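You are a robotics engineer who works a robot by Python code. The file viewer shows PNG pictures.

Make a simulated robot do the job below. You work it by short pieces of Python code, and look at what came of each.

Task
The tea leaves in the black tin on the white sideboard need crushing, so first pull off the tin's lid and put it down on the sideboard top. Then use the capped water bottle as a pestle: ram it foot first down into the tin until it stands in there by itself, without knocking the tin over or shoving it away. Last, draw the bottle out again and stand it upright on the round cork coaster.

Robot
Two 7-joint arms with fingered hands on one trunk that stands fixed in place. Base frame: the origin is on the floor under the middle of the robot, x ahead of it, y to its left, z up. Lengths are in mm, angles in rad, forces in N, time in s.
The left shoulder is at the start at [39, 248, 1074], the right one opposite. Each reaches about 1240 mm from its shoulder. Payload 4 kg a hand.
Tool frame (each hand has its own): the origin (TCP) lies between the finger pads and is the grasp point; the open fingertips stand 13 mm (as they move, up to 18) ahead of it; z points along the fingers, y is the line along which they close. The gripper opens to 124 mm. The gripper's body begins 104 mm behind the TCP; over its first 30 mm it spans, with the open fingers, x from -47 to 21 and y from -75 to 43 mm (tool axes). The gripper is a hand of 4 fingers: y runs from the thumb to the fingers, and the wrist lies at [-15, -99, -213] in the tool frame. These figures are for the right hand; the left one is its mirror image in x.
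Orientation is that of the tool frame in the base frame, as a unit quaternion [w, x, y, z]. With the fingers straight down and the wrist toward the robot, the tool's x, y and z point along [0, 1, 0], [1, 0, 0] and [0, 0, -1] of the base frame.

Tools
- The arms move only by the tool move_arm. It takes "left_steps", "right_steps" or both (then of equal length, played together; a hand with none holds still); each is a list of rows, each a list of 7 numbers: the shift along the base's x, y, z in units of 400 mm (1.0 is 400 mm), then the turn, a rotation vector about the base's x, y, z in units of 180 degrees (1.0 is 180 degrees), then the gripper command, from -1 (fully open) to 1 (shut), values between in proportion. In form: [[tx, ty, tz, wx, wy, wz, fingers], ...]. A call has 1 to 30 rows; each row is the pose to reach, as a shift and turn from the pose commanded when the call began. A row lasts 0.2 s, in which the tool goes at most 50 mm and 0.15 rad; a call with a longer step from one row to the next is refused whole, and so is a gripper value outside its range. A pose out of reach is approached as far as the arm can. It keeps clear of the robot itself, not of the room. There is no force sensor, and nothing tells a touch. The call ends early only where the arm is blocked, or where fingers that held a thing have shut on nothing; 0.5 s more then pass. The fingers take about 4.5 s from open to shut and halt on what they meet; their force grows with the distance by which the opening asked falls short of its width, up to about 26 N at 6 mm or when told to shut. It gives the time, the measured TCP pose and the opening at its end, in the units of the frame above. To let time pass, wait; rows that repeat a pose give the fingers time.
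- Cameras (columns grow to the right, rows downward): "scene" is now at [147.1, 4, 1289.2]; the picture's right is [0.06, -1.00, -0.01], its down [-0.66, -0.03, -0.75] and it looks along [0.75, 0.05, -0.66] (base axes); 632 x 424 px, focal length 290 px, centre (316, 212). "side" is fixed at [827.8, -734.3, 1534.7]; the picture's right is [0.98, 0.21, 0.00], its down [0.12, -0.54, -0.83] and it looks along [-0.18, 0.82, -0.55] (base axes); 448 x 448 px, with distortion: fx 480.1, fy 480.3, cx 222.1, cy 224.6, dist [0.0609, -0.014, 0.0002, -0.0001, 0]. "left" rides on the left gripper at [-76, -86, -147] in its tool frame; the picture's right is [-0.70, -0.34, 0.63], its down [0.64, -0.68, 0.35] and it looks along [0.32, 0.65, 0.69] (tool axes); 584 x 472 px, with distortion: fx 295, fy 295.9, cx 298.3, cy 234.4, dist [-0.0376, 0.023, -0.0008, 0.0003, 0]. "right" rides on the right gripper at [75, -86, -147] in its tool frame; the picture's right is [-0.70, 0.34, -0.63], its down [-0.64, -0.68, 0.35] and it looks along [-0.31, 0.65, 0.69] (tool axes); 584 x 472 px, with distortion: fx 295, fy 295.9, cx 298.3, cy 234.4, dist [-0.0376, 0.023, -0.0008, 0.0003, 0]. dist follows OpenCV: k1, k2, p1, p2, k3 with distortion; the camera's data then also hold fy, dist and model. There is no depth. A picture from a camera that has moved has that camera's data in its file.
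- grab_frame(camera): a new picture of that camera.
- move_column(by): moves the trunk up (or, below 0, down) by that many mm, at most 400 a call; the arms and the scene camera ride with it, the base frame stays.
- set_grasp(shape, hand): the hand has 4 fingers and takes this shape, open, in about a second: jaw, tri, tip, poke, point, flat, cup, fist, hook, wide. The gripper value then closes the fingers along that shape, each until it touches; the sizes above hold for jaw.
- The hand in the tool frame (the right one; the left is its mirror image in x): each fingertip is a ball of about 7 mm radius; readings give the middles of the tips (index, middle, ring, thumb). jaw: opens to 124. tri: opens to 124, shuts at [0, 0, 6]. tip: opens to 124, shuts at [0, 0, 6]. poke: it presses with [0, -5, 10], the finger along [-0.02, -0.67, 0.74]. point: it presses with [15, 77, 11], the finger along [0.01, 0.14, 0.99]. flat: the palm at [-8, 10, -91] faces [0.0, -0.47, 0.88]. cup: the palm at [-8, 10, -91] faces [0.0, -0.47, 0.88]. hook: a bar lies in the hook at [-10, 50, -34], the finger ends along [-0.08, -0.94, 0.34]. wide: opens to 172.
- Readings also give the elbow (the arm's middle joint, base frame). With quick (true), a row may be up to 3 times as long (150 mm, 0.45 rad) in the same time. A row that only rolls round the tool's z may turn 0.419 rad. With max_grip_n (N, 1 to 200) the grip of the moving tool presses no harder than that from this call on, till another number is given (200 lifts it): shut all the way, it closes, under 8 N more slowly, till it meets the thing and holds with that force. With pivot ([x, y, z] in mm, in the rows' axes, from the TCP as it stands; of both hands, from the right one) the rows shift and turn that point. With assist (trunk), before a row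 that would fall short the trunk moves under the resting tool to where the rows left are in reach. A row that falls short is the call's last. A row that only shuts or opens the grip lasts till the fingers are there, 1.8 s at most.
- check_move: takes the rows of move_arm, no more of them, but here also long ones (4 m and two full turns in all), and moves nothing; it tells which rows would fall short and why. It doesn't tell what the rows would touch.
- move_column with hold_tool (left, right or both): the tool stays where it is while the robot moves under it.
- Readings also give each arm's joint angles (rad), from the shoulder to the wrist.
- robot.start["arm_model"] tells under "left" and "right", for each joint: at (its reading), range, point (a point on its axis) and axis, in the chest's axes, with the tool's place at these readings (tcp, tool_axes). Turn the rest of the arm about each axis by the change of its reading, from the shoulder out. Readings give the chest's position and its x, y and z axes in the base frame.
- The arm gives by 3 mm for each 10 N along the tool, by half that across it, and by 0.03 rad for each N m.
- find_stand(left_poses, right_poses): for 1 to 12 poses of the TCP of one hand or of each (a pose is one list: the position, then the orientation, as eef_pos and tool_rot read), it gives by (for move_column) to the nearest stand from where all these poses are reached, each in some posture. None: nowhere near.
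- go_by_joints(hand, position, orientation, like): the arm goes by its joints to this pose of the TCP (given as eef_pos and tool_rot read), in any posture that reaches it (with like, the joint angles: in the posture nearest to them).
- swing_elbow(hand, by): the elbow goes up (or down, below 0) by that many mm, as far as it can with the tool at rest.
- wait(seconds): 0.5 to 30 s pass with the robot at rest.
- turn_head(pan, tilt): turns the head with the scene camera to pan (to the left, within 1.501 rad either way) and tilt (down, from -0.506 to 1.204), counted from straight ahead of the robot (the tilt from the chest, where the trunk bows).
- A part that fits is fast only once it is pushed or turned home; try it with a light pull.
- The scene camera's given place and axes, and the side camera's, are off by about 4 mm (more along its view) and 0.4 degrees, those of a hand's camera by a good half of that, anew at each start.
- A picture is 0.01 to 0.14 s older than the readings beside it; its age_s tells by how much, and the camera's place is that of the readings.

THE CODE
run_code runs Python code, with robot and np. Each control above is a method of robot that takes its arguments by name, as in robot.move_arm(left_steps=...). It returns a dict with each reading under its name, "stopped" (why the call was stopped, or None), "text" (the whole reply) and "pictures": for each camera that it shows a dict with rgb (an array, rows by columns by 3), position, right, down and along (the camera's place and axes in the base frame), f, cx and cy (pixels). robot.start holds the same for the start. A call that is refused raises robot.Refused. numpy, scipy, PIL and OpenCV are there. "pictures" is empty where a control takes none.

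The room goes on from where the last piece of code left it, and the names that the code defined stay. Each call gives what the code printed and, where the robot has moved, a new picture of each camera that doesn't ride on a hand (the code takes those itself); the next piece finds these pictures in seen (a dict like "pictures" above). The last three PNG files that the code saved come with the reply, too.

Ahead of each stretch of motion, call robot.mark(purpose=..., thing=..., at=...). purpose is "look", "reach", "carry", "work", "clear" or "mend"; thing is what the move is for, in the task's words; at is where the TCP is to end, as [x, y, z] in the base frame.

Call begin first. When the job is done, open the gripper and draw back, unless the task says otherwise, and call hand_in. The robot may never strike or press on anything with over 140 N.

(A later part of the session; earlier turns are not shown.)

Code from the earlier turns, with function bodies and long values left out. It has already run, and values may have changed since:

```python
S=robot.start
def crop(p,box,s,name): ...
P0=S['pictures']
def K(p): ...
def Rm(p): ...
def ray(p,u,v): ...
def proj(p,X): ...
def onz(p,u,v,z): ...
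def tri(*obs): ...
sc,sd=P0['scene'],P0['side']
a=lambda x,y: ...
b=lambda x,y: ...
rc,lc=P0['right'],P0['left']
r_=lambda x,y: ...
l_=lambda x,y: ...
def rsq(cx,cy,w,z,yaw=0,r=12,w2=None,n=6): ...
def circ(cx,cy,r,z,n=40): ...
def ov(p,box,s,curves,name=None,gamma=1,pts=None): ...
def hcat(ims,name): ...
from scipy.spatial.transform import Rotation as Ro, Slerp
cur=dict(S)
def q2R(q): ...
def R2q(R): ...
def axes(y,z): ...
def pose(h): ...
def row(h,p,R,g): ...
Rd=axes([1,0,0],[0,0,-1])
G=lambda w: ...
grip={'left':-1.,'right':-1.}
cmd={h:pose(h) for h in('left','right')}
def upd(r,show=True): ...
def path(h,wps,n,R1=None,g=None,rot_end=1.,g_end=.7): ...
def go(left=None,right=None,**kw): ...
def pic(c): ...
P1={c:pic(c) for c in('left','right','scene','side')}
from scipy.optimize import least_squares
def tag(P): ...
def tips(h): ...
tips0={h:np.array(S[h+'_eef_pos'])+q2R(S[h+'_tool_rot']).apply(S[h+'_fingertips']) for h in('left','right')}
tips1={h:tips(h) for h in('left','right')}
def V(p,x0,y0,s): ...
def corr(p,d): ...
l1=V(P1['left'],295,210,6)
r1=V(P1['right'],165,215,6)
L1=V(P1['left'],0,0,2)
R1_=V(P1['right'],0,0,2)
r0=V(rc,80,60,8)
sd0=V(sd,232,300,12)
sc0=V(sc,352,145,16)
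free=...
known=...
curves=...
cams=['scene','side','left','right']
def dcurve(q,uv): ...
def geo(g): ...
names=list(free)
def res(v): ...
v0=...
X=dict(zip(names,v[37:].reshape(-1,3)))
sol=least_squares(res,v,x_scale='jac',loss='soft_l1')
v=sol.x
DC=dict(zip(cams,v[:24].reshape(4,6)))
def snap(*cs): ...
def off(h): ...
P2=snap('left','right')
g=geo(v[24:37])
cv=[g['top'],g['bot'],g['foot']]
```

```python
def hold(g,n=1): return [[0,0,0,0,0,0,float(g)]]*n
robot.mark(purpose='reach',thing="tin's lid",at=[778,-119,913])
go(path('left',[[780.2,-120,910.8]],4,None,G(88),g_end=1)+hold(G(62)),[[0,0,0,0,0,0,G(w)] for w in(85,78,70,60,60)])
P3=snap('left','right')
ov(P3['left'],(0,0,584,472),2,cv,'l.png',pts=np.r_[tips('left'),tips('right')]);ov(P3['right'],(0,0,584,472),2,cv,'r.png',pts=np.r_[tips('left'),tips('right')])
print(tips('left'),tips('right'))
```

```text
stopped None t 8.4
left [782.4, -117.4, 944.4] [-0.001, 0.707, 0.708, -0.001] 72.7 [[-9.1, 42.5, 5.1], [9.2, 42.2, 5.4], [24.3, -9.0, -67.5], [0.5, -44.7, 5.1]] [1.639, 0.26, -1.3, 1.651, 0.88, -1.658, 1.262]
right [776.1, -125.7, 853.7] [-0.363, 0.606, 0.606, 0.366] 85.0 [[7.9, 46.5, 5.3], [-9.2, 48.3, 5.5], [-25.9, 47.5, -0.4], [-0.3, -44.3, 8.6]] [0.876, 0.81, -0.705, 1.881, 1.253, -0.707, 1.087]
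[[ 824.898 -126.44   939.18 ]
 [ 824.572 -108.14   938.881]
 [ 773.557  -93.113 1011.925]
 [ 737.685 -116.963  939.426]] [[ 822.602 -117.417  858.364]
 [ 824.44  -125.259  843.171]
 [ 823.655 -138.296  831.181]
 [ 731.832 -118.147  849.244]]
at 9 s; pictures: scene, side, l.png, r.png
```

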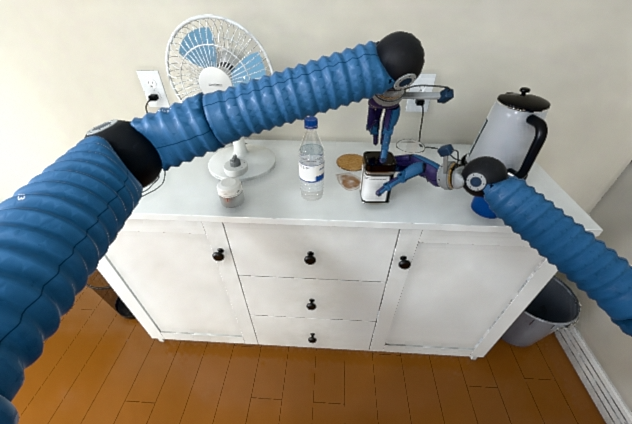

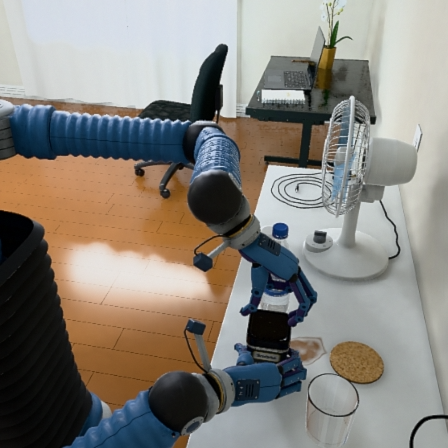

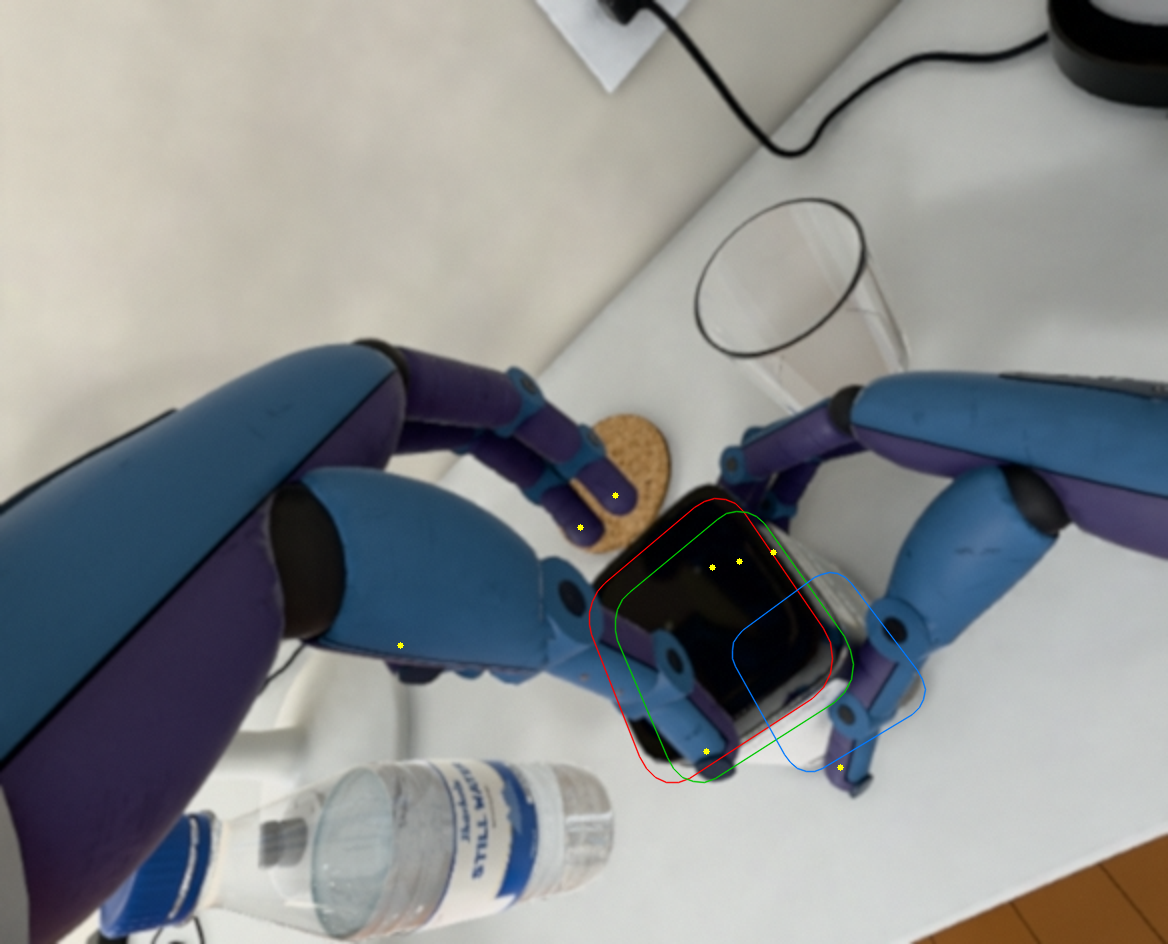

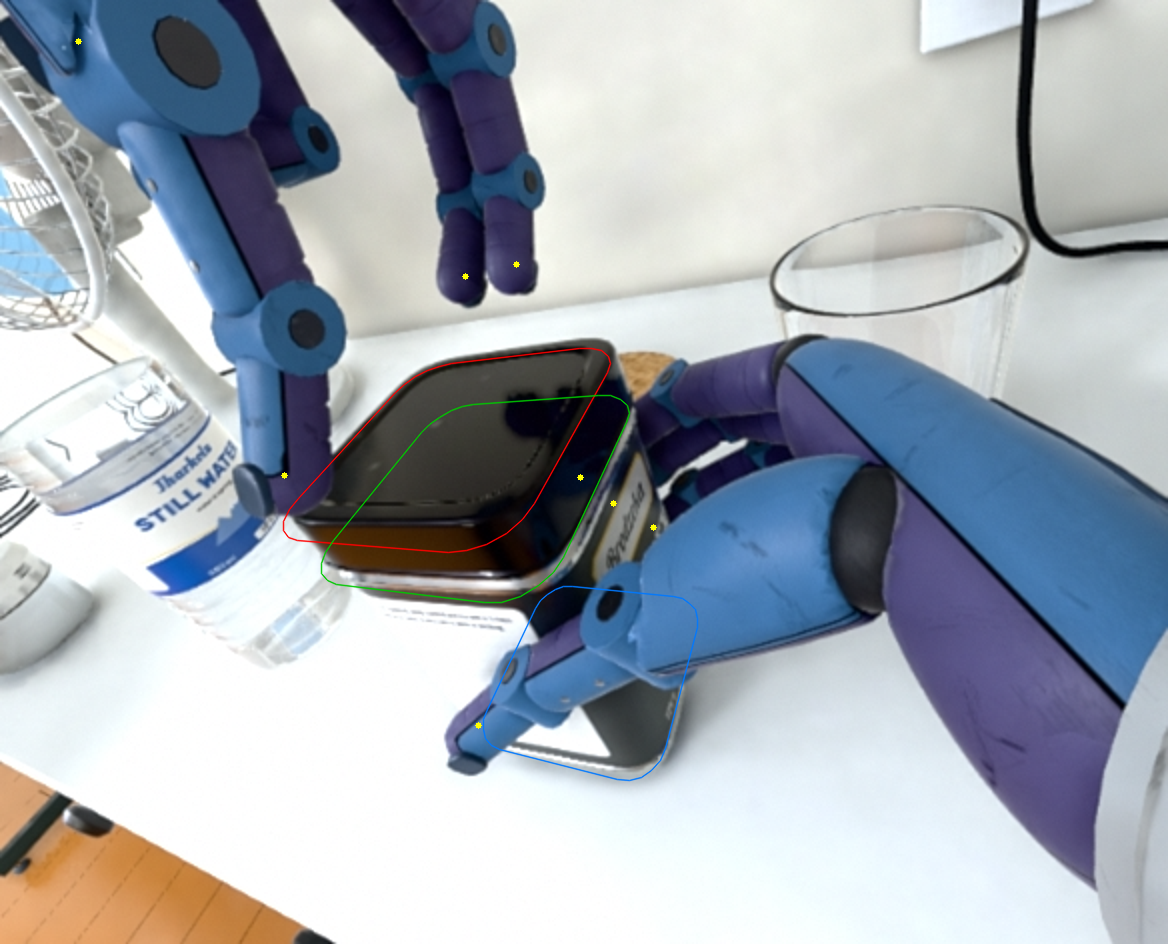

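```python
def tool(h,X): p,R=pose(h); return R.inv().apply(np.array(X)-p).round(1)
L=V(P3['left'],0,0,2);Rr=V(P3['right'],0,0,2)
for n,o in {'L IP':(L(673,662),Rr(307,327)),'L MCP':(L(571,600),Rr(187,52)),'L nail':(L(715,770),Rr(255,490)),'L idx DIP':(L(594,435),Rr(533,180)),'L idx PIP':(L(523,380),Rr(500,38))}.items():
    X,e=tri(*o);print(n,X,e,tool('left',X))
for n,o in {'R IP':(L(846,716),Rr(510,668)),'R MCP':(L(893,629),Rr(609,604)),'R idx PIP':(L(732,465),Rr(667,376))}.items():
    X,e=tri(*o);print(n,X,e,tool('right',X))
L=V(P2['left'],0,0,2);Rr=V(P2['right'],0,0,2)
for n,o in {'L IP93':(L(712,790),Rr(112,412)),'L idx DIP':(L(580,418),Rr(540,163))}.items():
    X,e=tri(*o);print(n,X,e,tool('left',X+[2.4,1,0]))
for n,o in {'R IP93':(L(897,767),Rr(483,762)),'R MCP':(L(940,667),Rr(599,678))}.items():
    X,e=tri(*o);print(n,X,e,tool('right',X))
P3.update(snap('side','scene'))
hcat([ov(P3['side'],(220,270,330,410),7,cv,gamma=.6),ov(P3['scene'],(345,120,455,215),8,cv,gamma=.7)],'a.png')
```

```text
L IP [ 753.  -130.   961.8] [0.6, 0.6] [-12.6 -29.5 -17.3]
L MCP [ 759.4 -134.6 1001.6] [0.6, 0.6] [-17.2 -23.2 -57.1]
L nail [ 731.8 -117.9  941.9] [0.6, 0.6] [ -0.4 -50.6   2.6]
L idx DIP [ 834.7 -136.7  957.5] [1.1, 1.1] [-19.4  52.2 -13.2]
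L idx PIP [ 842.  -137.4  988.8] [0.9, 0.9] [-20.1  59.4 -44.6]
R IP [ 740.5 -135.6  870.6] [0.5, 0.5] [ 10.4 -35.5 -16.8]
R MCP [ 749.5 -168.   891.6] [1.2, 1.2] [ 13.7 -26.4 -55.2]
R idx PIP [ 835.2 -157.   891.5] [0.6, 0.6] [ 18.6  59.3 -45.1]
L IP93 [ 720.6 -128.5  967.5] [0.2, 0.2] [-10.  -59.5 -22.9]
L idx DIP [ 841.5 -136.2  958.5] [0.0, 0.0] [-17.9  61.4 -14.3]
R IP93 [ 718.2 -140.5  870.1] [0.1, 0.1] [  7.7 -57.8 -21. ]
R MCP [ 731.6 -172.6  893. ] [0.3, 0.3] [ 12.8 -44.3 -60. ]
at 9 s; pictures: a.png
```

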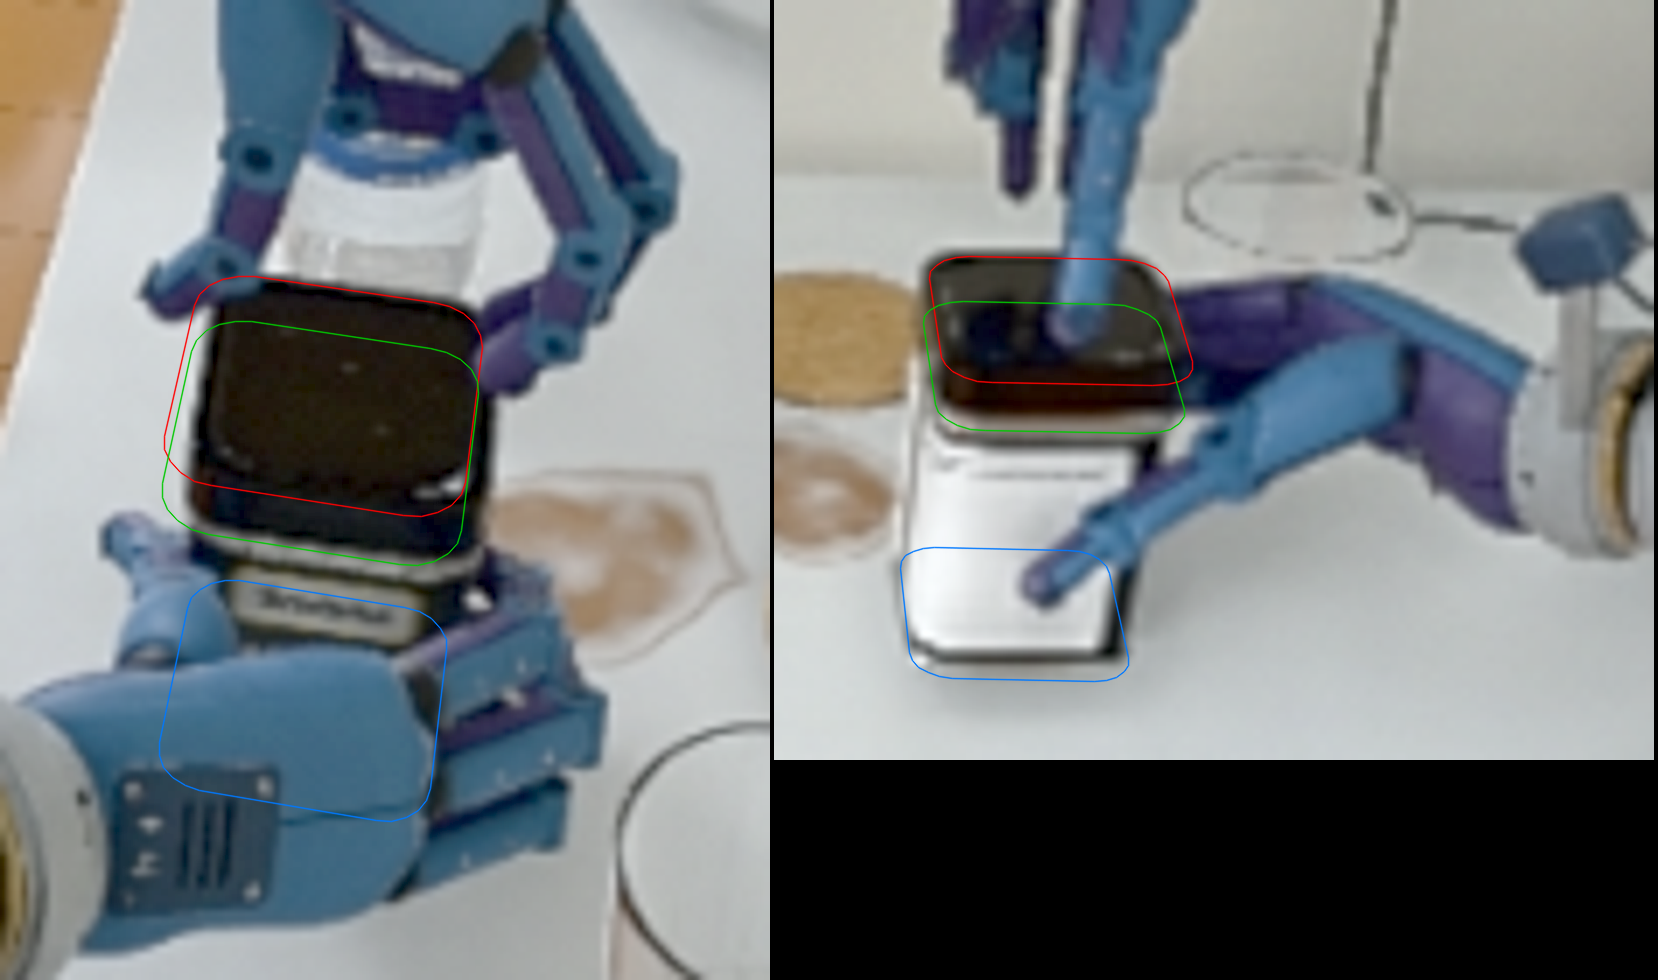

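```python
g0=v[24:37].copy();GM=geo(g0);c0=np.array([g0[0],g0[1],g0[8]])
def fitpose(obs,M,c0,x0=None,prior=None):
    def mv(d,c): return Ro.from_rotvec(d[3:6]).apply(c-c0)+c0+d[:3]
    def rs(d):
        out=[]
        for n,o in obs.items():
            c=mv(d,M[n]);pc={}
            for p,u,w in o:
                if id(p) not in pc: pc[id(p)]=proj(p,c)
                out.append(dcurve(pc[id(p)],np.array([u,w]))/(.5+1.*p['f']/np.linalg.norm(c0-p['position'])))
        return np.r_[out,d/(prior if prior is not None else np.array([30,30,30,.3,.3,.3]))]
    s=least_squares(rs,np.zeros(6) if x0 is None else x0,x_scale=[1,1,1,.01,.01,.01],loss='soft_l1')
    print('shift',s.x[:3],'rot deg',np.degrees(s.x[3:]),'rms',np.sqrt((s.fun**2).mean()));return s.x,{n:mv(s.x,c) for n,c in M.items()}
L=V(P3['left'],0,0,2);Rr=V(P3['right'],0,0,2);Sd=V(P3['side'],220,270,7);Sc=V(P3['scene'],345-774/8,120,8)
obs={'top':[L(708,485),L(650,525),L(596,585),L(665,761),L(838,645),Rr(590,338),Rr(500,347),Rr(430,364),Rr(360,428),Rr(300,518),Rr(400,529),Rr(617,352),Sd(330,281),Sd(440,298),Sd(199,380),Sd(494,400),Sc(1000,251),Sc(1140,253),Sc(922,280)],
'bot':[Rr(340,566),Rr(430,575),Rr(500,577),Rr(570,548),Rr(638,420),Sd(300,547),Sd(400,563),Sc(1000,412),Sc(1100,414)],
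'foot':[Rr(520,748),Rr(600,767),Rr(645,768),Rr(675,725),Sc(950,660),Sc(1090,662)]}
d3,M3=fitpose(obs,GM,c0)
cv3=[M3['top'],M3['bot'],M3['foot']]
hcat([ov(P3['left'],(270,220,480,420),4,cv3),ov(P3['right'],(130,150,370,410),3,cv3)],'a.png')
sdv=V(P3['side'],0,0,1);scv=V(P3['scene'],0,0,1)
print('cam bodies',tri(scv(447,151),sdv(195,327)),tri(scv(446,97),sdv(201,262)))
```

```text
shift [ 1.784 -1.299  1.883] rot deg [0.718 1.328 2.418] rms 0.9617056747113855
cam bodies (array([ 677.5, -227.3,  998.8]), [0.8, 0.8]) (array([ 682.4, -198. , 1102.6]), [0.5, 0.5])
at 9 s; pictures: a.png
```

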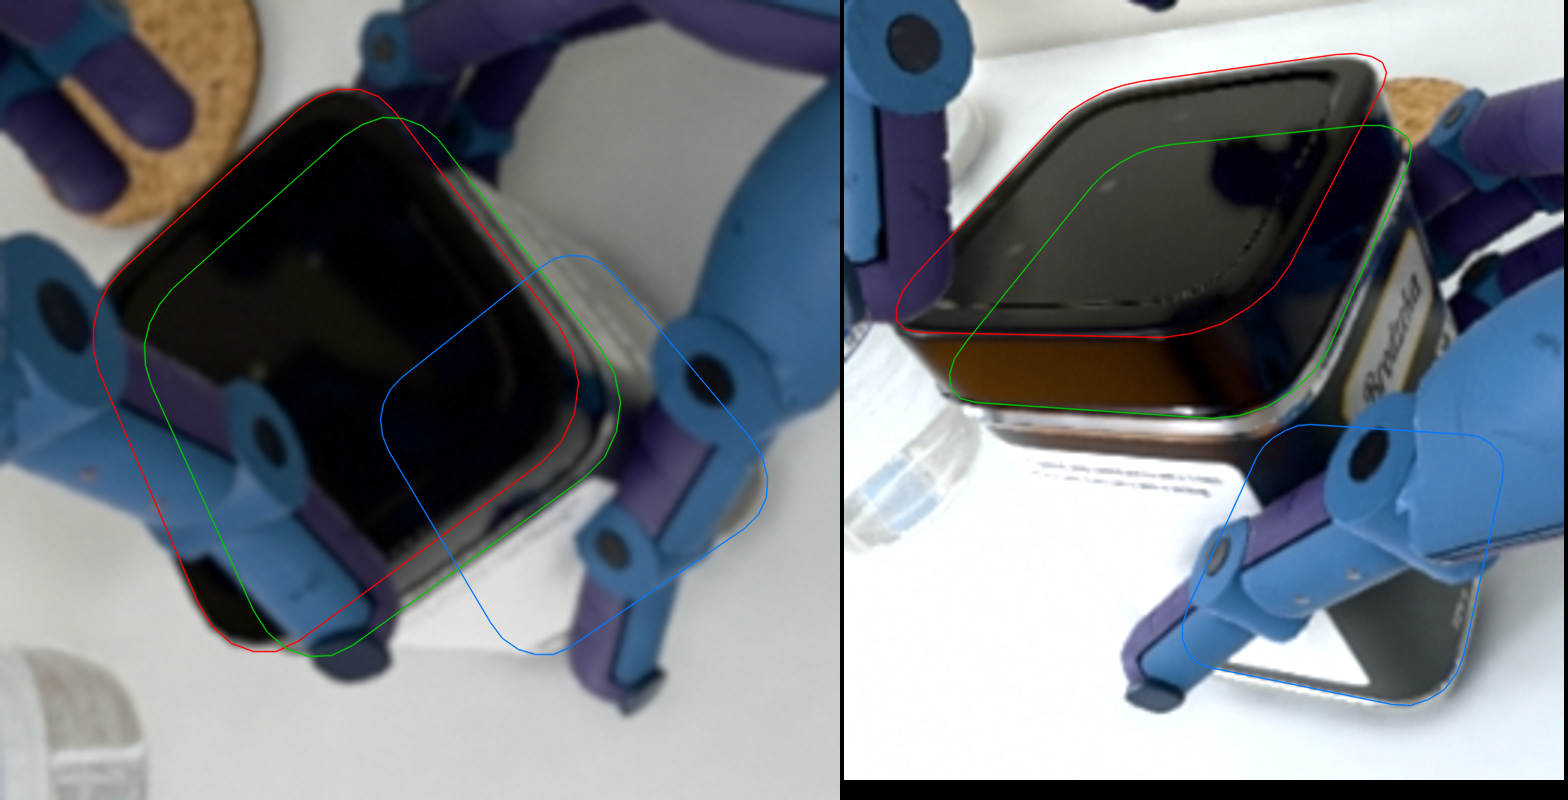

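```python
def then(rows,g,n=1): return rows+[rows[-1][:6]+[float(g)]]*n
robot.mark(purpose='mend',thing="black tin (set it flat in the steadying hand)",at=[775,-125,852])
dR=Ro.from_rotvec(np.radians([-.4,-1.4,0]));pv=c0+d3[:3]
pR=dR.apply(cmd['right'][0]-pv)+pv+[0,0,-1.5]
go(hold(G(97),2),then(path('right',[pR],1,dR*cmd['right'][1]),grip['right']))
robot.mark(purpose='reach',thing="tin's lid",at=[776,-121,912])
th=np.radians(3);Rlid=Ro.from_rotvec([0,0,np.radians(2.5)])*axes([np.cos(th),0,np.sin(th)],[np.sin(th),0,-np.cos(th)])
if cur['left_grip_width']>90:
    go(path('left',[[777,-122,909.8]],4,Rlid))
P4=snap('left','right')
cv4=[rsq(779.5,-120.5,74.5,z,np.radians(2.8),14) for z in(915.8,899.3)]
ov(P4['left'],(0,0,584,472),2,cv4,'l.png',pts=np.r_[tips('left'),tips('right')]);ov(P4['right'],(0,0,584,472),2,cv4,'r.png',pts=np.r_[tips('left'),tips('right')])
print(tips('left'),tips('right'))
```

```text
stopped None t 9.5
left [782.4, -117.5, 944.1] [-0.001, 0.707, 0.707, -0.001] 93.2 [[-8.8, 55.2, 5.5], [8.5, 54.3, 4.6], [24.3, -9.0, -67.5], [-0.4, -57.7, 5.5]] [1.639, 0.26, -1.3, 1.651, 0.88, -1.658, 1.262]
right [776.5, -123.3, 852.0] [-0.353, 0.602, 0.612, 0.372] 85.1 [[7.8, 48.3, 5.2], [-9.2, 48.3, 5.5], [-25.9, 47.5, -0.4], [-0.5, -45.9, 6.7]] [0.867, 0.81, -0.703, 1.888, 1.234, -0.688, 1.082]
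stopped None t 10.7
left [777.1, -122.6, 910.9] [0.021, 0.691, 0.723, 0.02] 98.2 [[-8.8, 55.2, 5.5], [8.5, 54.3, 4.6], [24.3, -9.0, -67.5], [-0.9, -56.5, 4.0]] [1.611, 0.264, -1.349, 1.693, 0.791, -1.648, 1.354]
right [776.5, -123.1, 852.0] [-0.353, 0.602, 0.612, 0.372] 85.4 [[7.8, 48.3, 5.2], [-9.2, 48.3, 5.5], [-26.2, 47.7, 0.0], [0.5, -46.6, 6.7]] [0.867, 0.81, -0.703, 1.888, 1.232, -0.688, 1.08]
[[ 832.867 -128.894  908.628]
 [ 831.136 -111.653  909.428]
 [ 763.116  -98.725  977.699]
 [ 721.025 -126.056  903.639]] [[ 824.658 -114.902  857.864]
 [ 825.103 -122.7    842.761]
 [ 824.857 -135.603  830.39 ]
 [ 730.014 -116.888  847.852]]
at 11 s; pictures: scene, side, l.png, r.png
```

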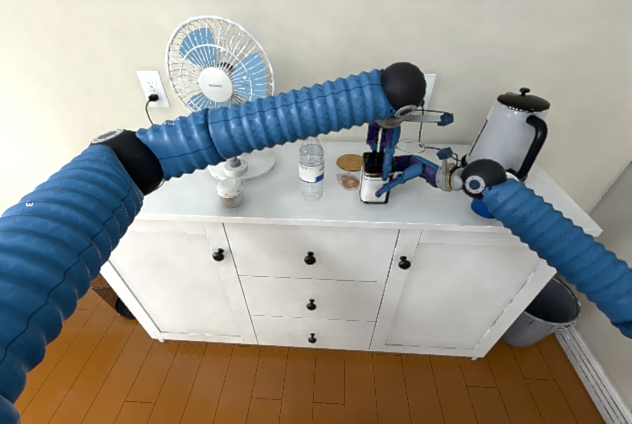

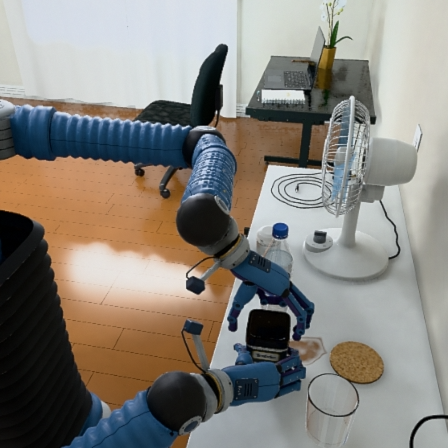

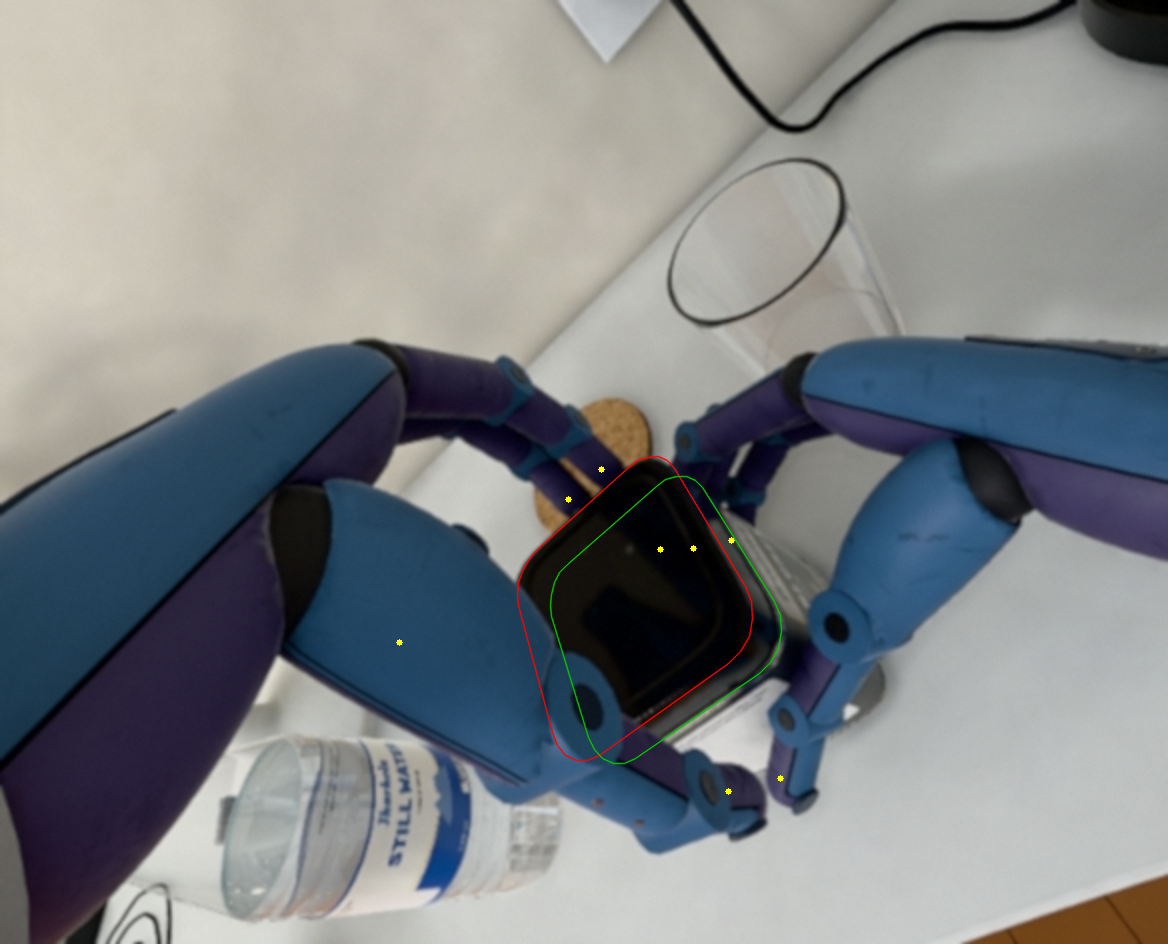

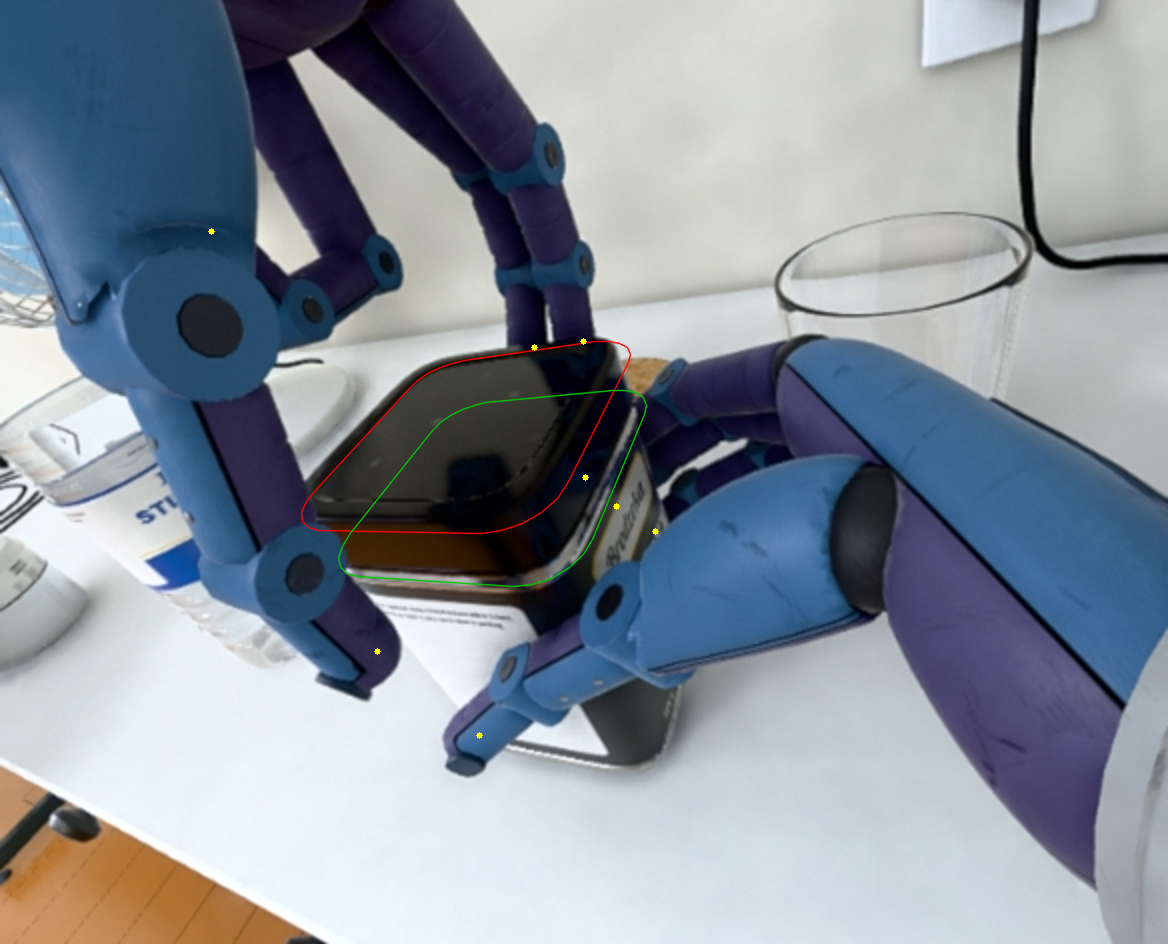

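```python
go(hold(G(58),2))
P5=snap('left','right')
hcat([ov(P5['left'],(220,170,480,440),3,cv4),ov(P5['right'],(100,100,370,410),3,cv4)],'a.png')
print(tips('left'),tips('right'))
```

```text
stopped None t 12.6
left [776.7, -122.5, 911.2] [0.019, 0.691, 0.723, 0.017] 88.0 [[-8.6, 50.6, 4.7], [9.1, 51.2, 5.2], [24.3, -8.5, -75.7], [0.9, -44.7, 5.9]] [1.611, 0.264, -1.347, 1.691, 0.798, -1.649, 1.353]
right [776.5, -123.0, 851.8] [-0.354, 0.601, 0.611, 0.373] 85.4 [[7.8, 48.3, 5.2], [-9.2, 48.3, 5.5], [-26.2, 47.7, 0.0], [0.5, -46.6, 6.7]] [0.866, 0.81, -0.703, 1.888, 1.232, -0.686, 1.079]
[[ 827.81  -128.808  909.111]
 [ 827.635 -111.1    908.571]
 [ 763.268  -98.483  986.273]
 [ 732.363 -123.635  903.033]] [[ 824.657 -114.822  857.696]
 [ 825.103 -122.561  842.564]
 [ 824.858 -135.416  830.142]
 [ 730.014 -116.775  847.675]]
at 13 s; pictures: scene, side, a.png
```

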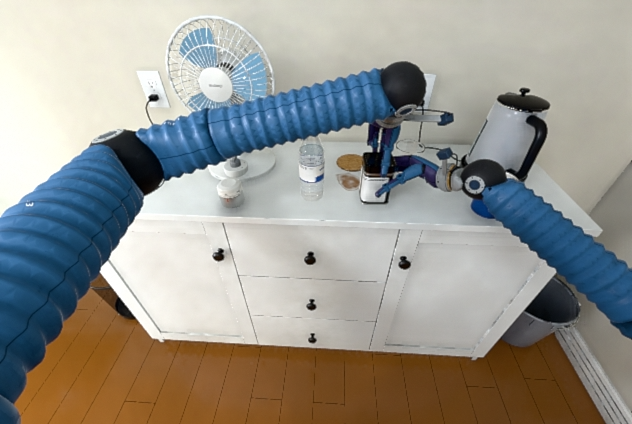

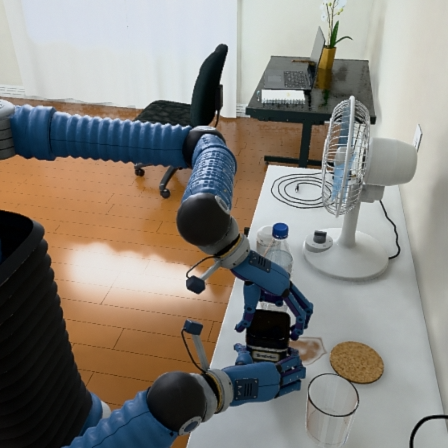

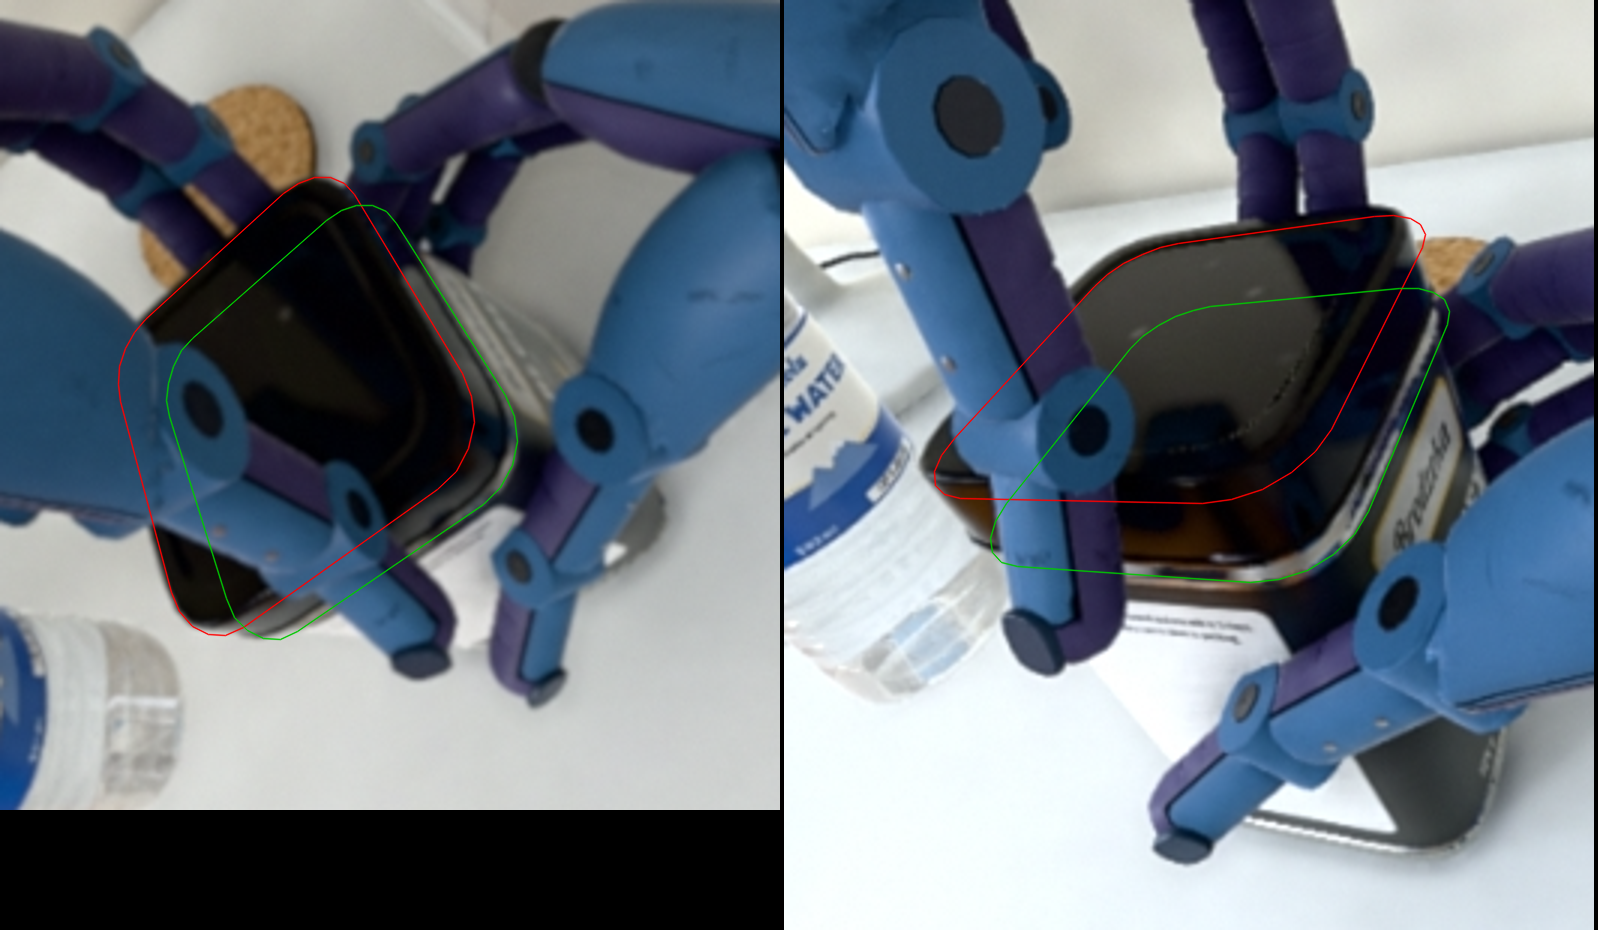

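```python
def rel(h,ds,g=None):
    g=grip[h] if g is None else g
    return [[float(d[0]/400),float(d[1]/400),float(d[2]/400),0,0,0,g] for d in ds]
robot.mark(purpose='work',thing="tin's lid (pull it off)",at=[775,-122,951])
go(rel('left',[[-1.5,0,1],[-2,0,3],[-2,0,6],[-2,0,10],[-2,0,15],[-2,0,22],[-2,0,30],[-2,0,40]]))
P6=snap('left','right')
hcat([ov(P6['left'],(220,170,480,440),3,[]),ov(P6['right'],(60,60,370,410),3,cv4,gamma=.7)],'a.png')
```

```text
stopped None t 14.6
left [776.1, -120.1, 952.9] [0.019, 0.691, 0.723, 0.018] 89.0 [[-8.7, 51.3, 5.0], [8.1, 52.2, 5.0], [24.2, -7.5, -78.8], [0.2, -44.0, 6.2]] [1.644, 0.258, -1.309, 1.689, 0.829, -1.688, 1.328]
right [776.5, -123.0, 851.9] [-0.353, 0.602, 0.612, 0.372] 85.4 [[7.8, 48.3, 5.2], [-9.2, 48.3, 5.5], [-26.2, 47.7, 0.0], [0.5, -46.6, 6.7]] [0.867, 0.81, -0.703, 1.888, 1.234, -0.688, 1.079]
at 15 s; pictures: scene, side, a.png
```

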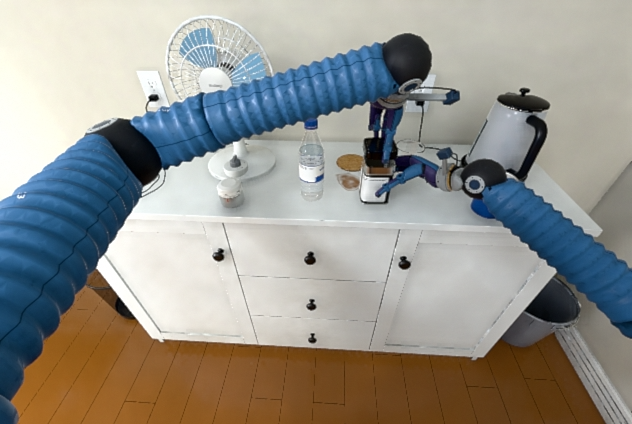

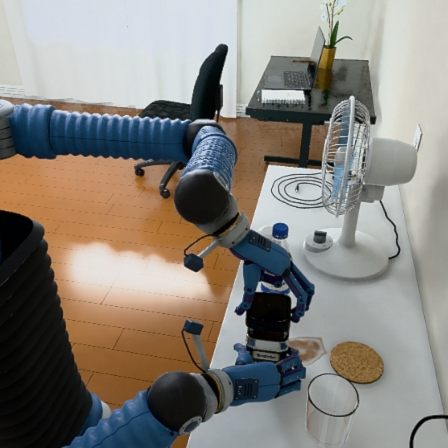

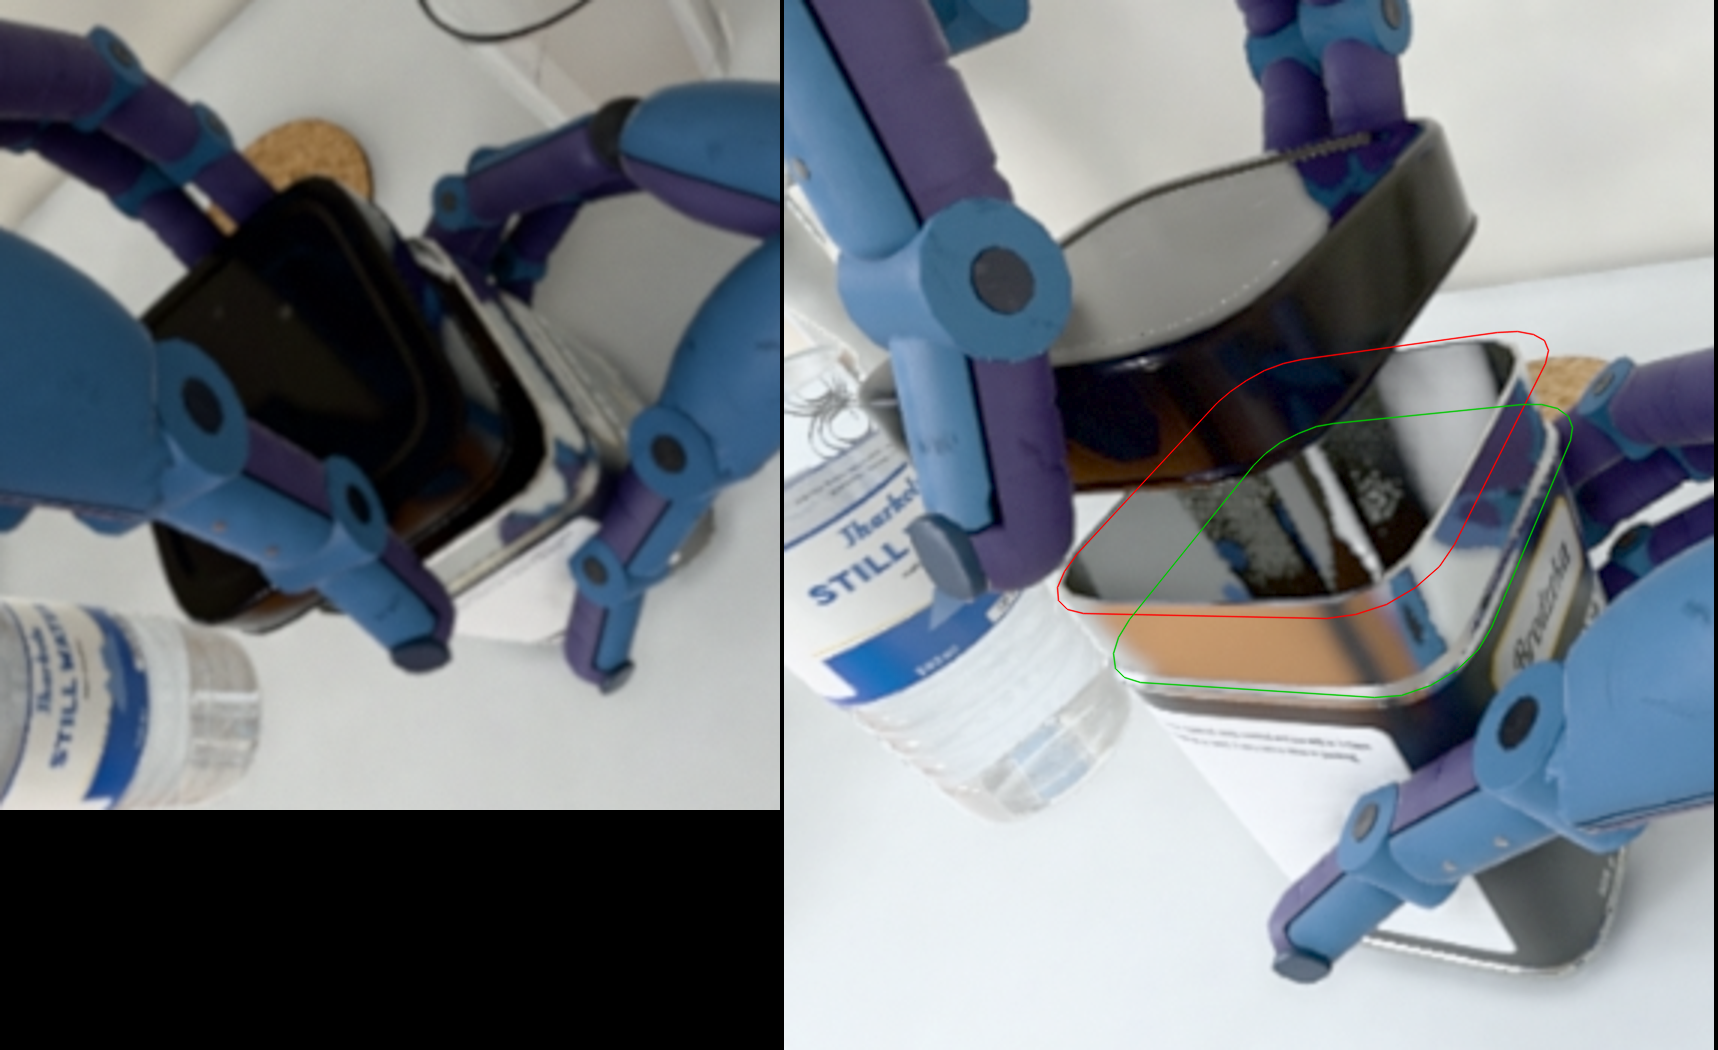

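```python
robot.mark(purpose='carry',thing="tin's lid",at=[742,148,817])
rows=path('left',[[770,-105,1025],[748,-30,1068],[738,70,1072],[738,138,1020],[742,148,930],[742,148,830]],17,Rd)
e=rows[-1]
rows+=[[e[0],e[1],e[2]-dz/400]+e[3:] for dz in(7,11.5,14.5)]
ck=robot.check_move(left_steps=rows)['text'];print(ck)
if ck.startswith('every'):
    go(rows)
    P7=snap('left','right','scene','side')
    ov(P7['left'],(0,0,584,472),2,[],'l.png',gamma=.8);ov(P7['right'],(0,0,400,420),3,[],'r.png',gamma=.8)
    ov(P7['scene'],(215,100,420,225),7,[],'a.png')
```

```text
every row is in reach
left fingertips at the last pose, as now bent (base frame): [[793.0, 139.0, 813.0], [793.0, 156.0, 813.0], [734.0, 172.0, 896.0], [697.0, 148.0, 811.0]]
stopped None t 19.4
left [741.0, 148.4, 818.5] [0.001, 0.706, 0.708, 0.002] 89.2 [[-8.7, 51.3, 5.0], [9.2, 51.5, 5.2], [24.4, -5.7, -79.3], [0.8, -43.2, 7.2]] [1.405, 0.775, -1.271, 1.997, 0.803, -1.47, 1.157]
right [775.6, -122.7, 852.8] [-0.353, 0.602, 0.612, 0.372] 85.4 [[7.8, 48.3, 5.2], [-9.2, 48.3, 5.5], [-25.0, 48.7, 0.0], [-0.1, -46.3, 6.9]] [0.866, 0.812, -0.703, 1.887, 1.239, -0.686, 1.075]
at 19 s; pictures: scene, side, l.png, r.png, a.png
```

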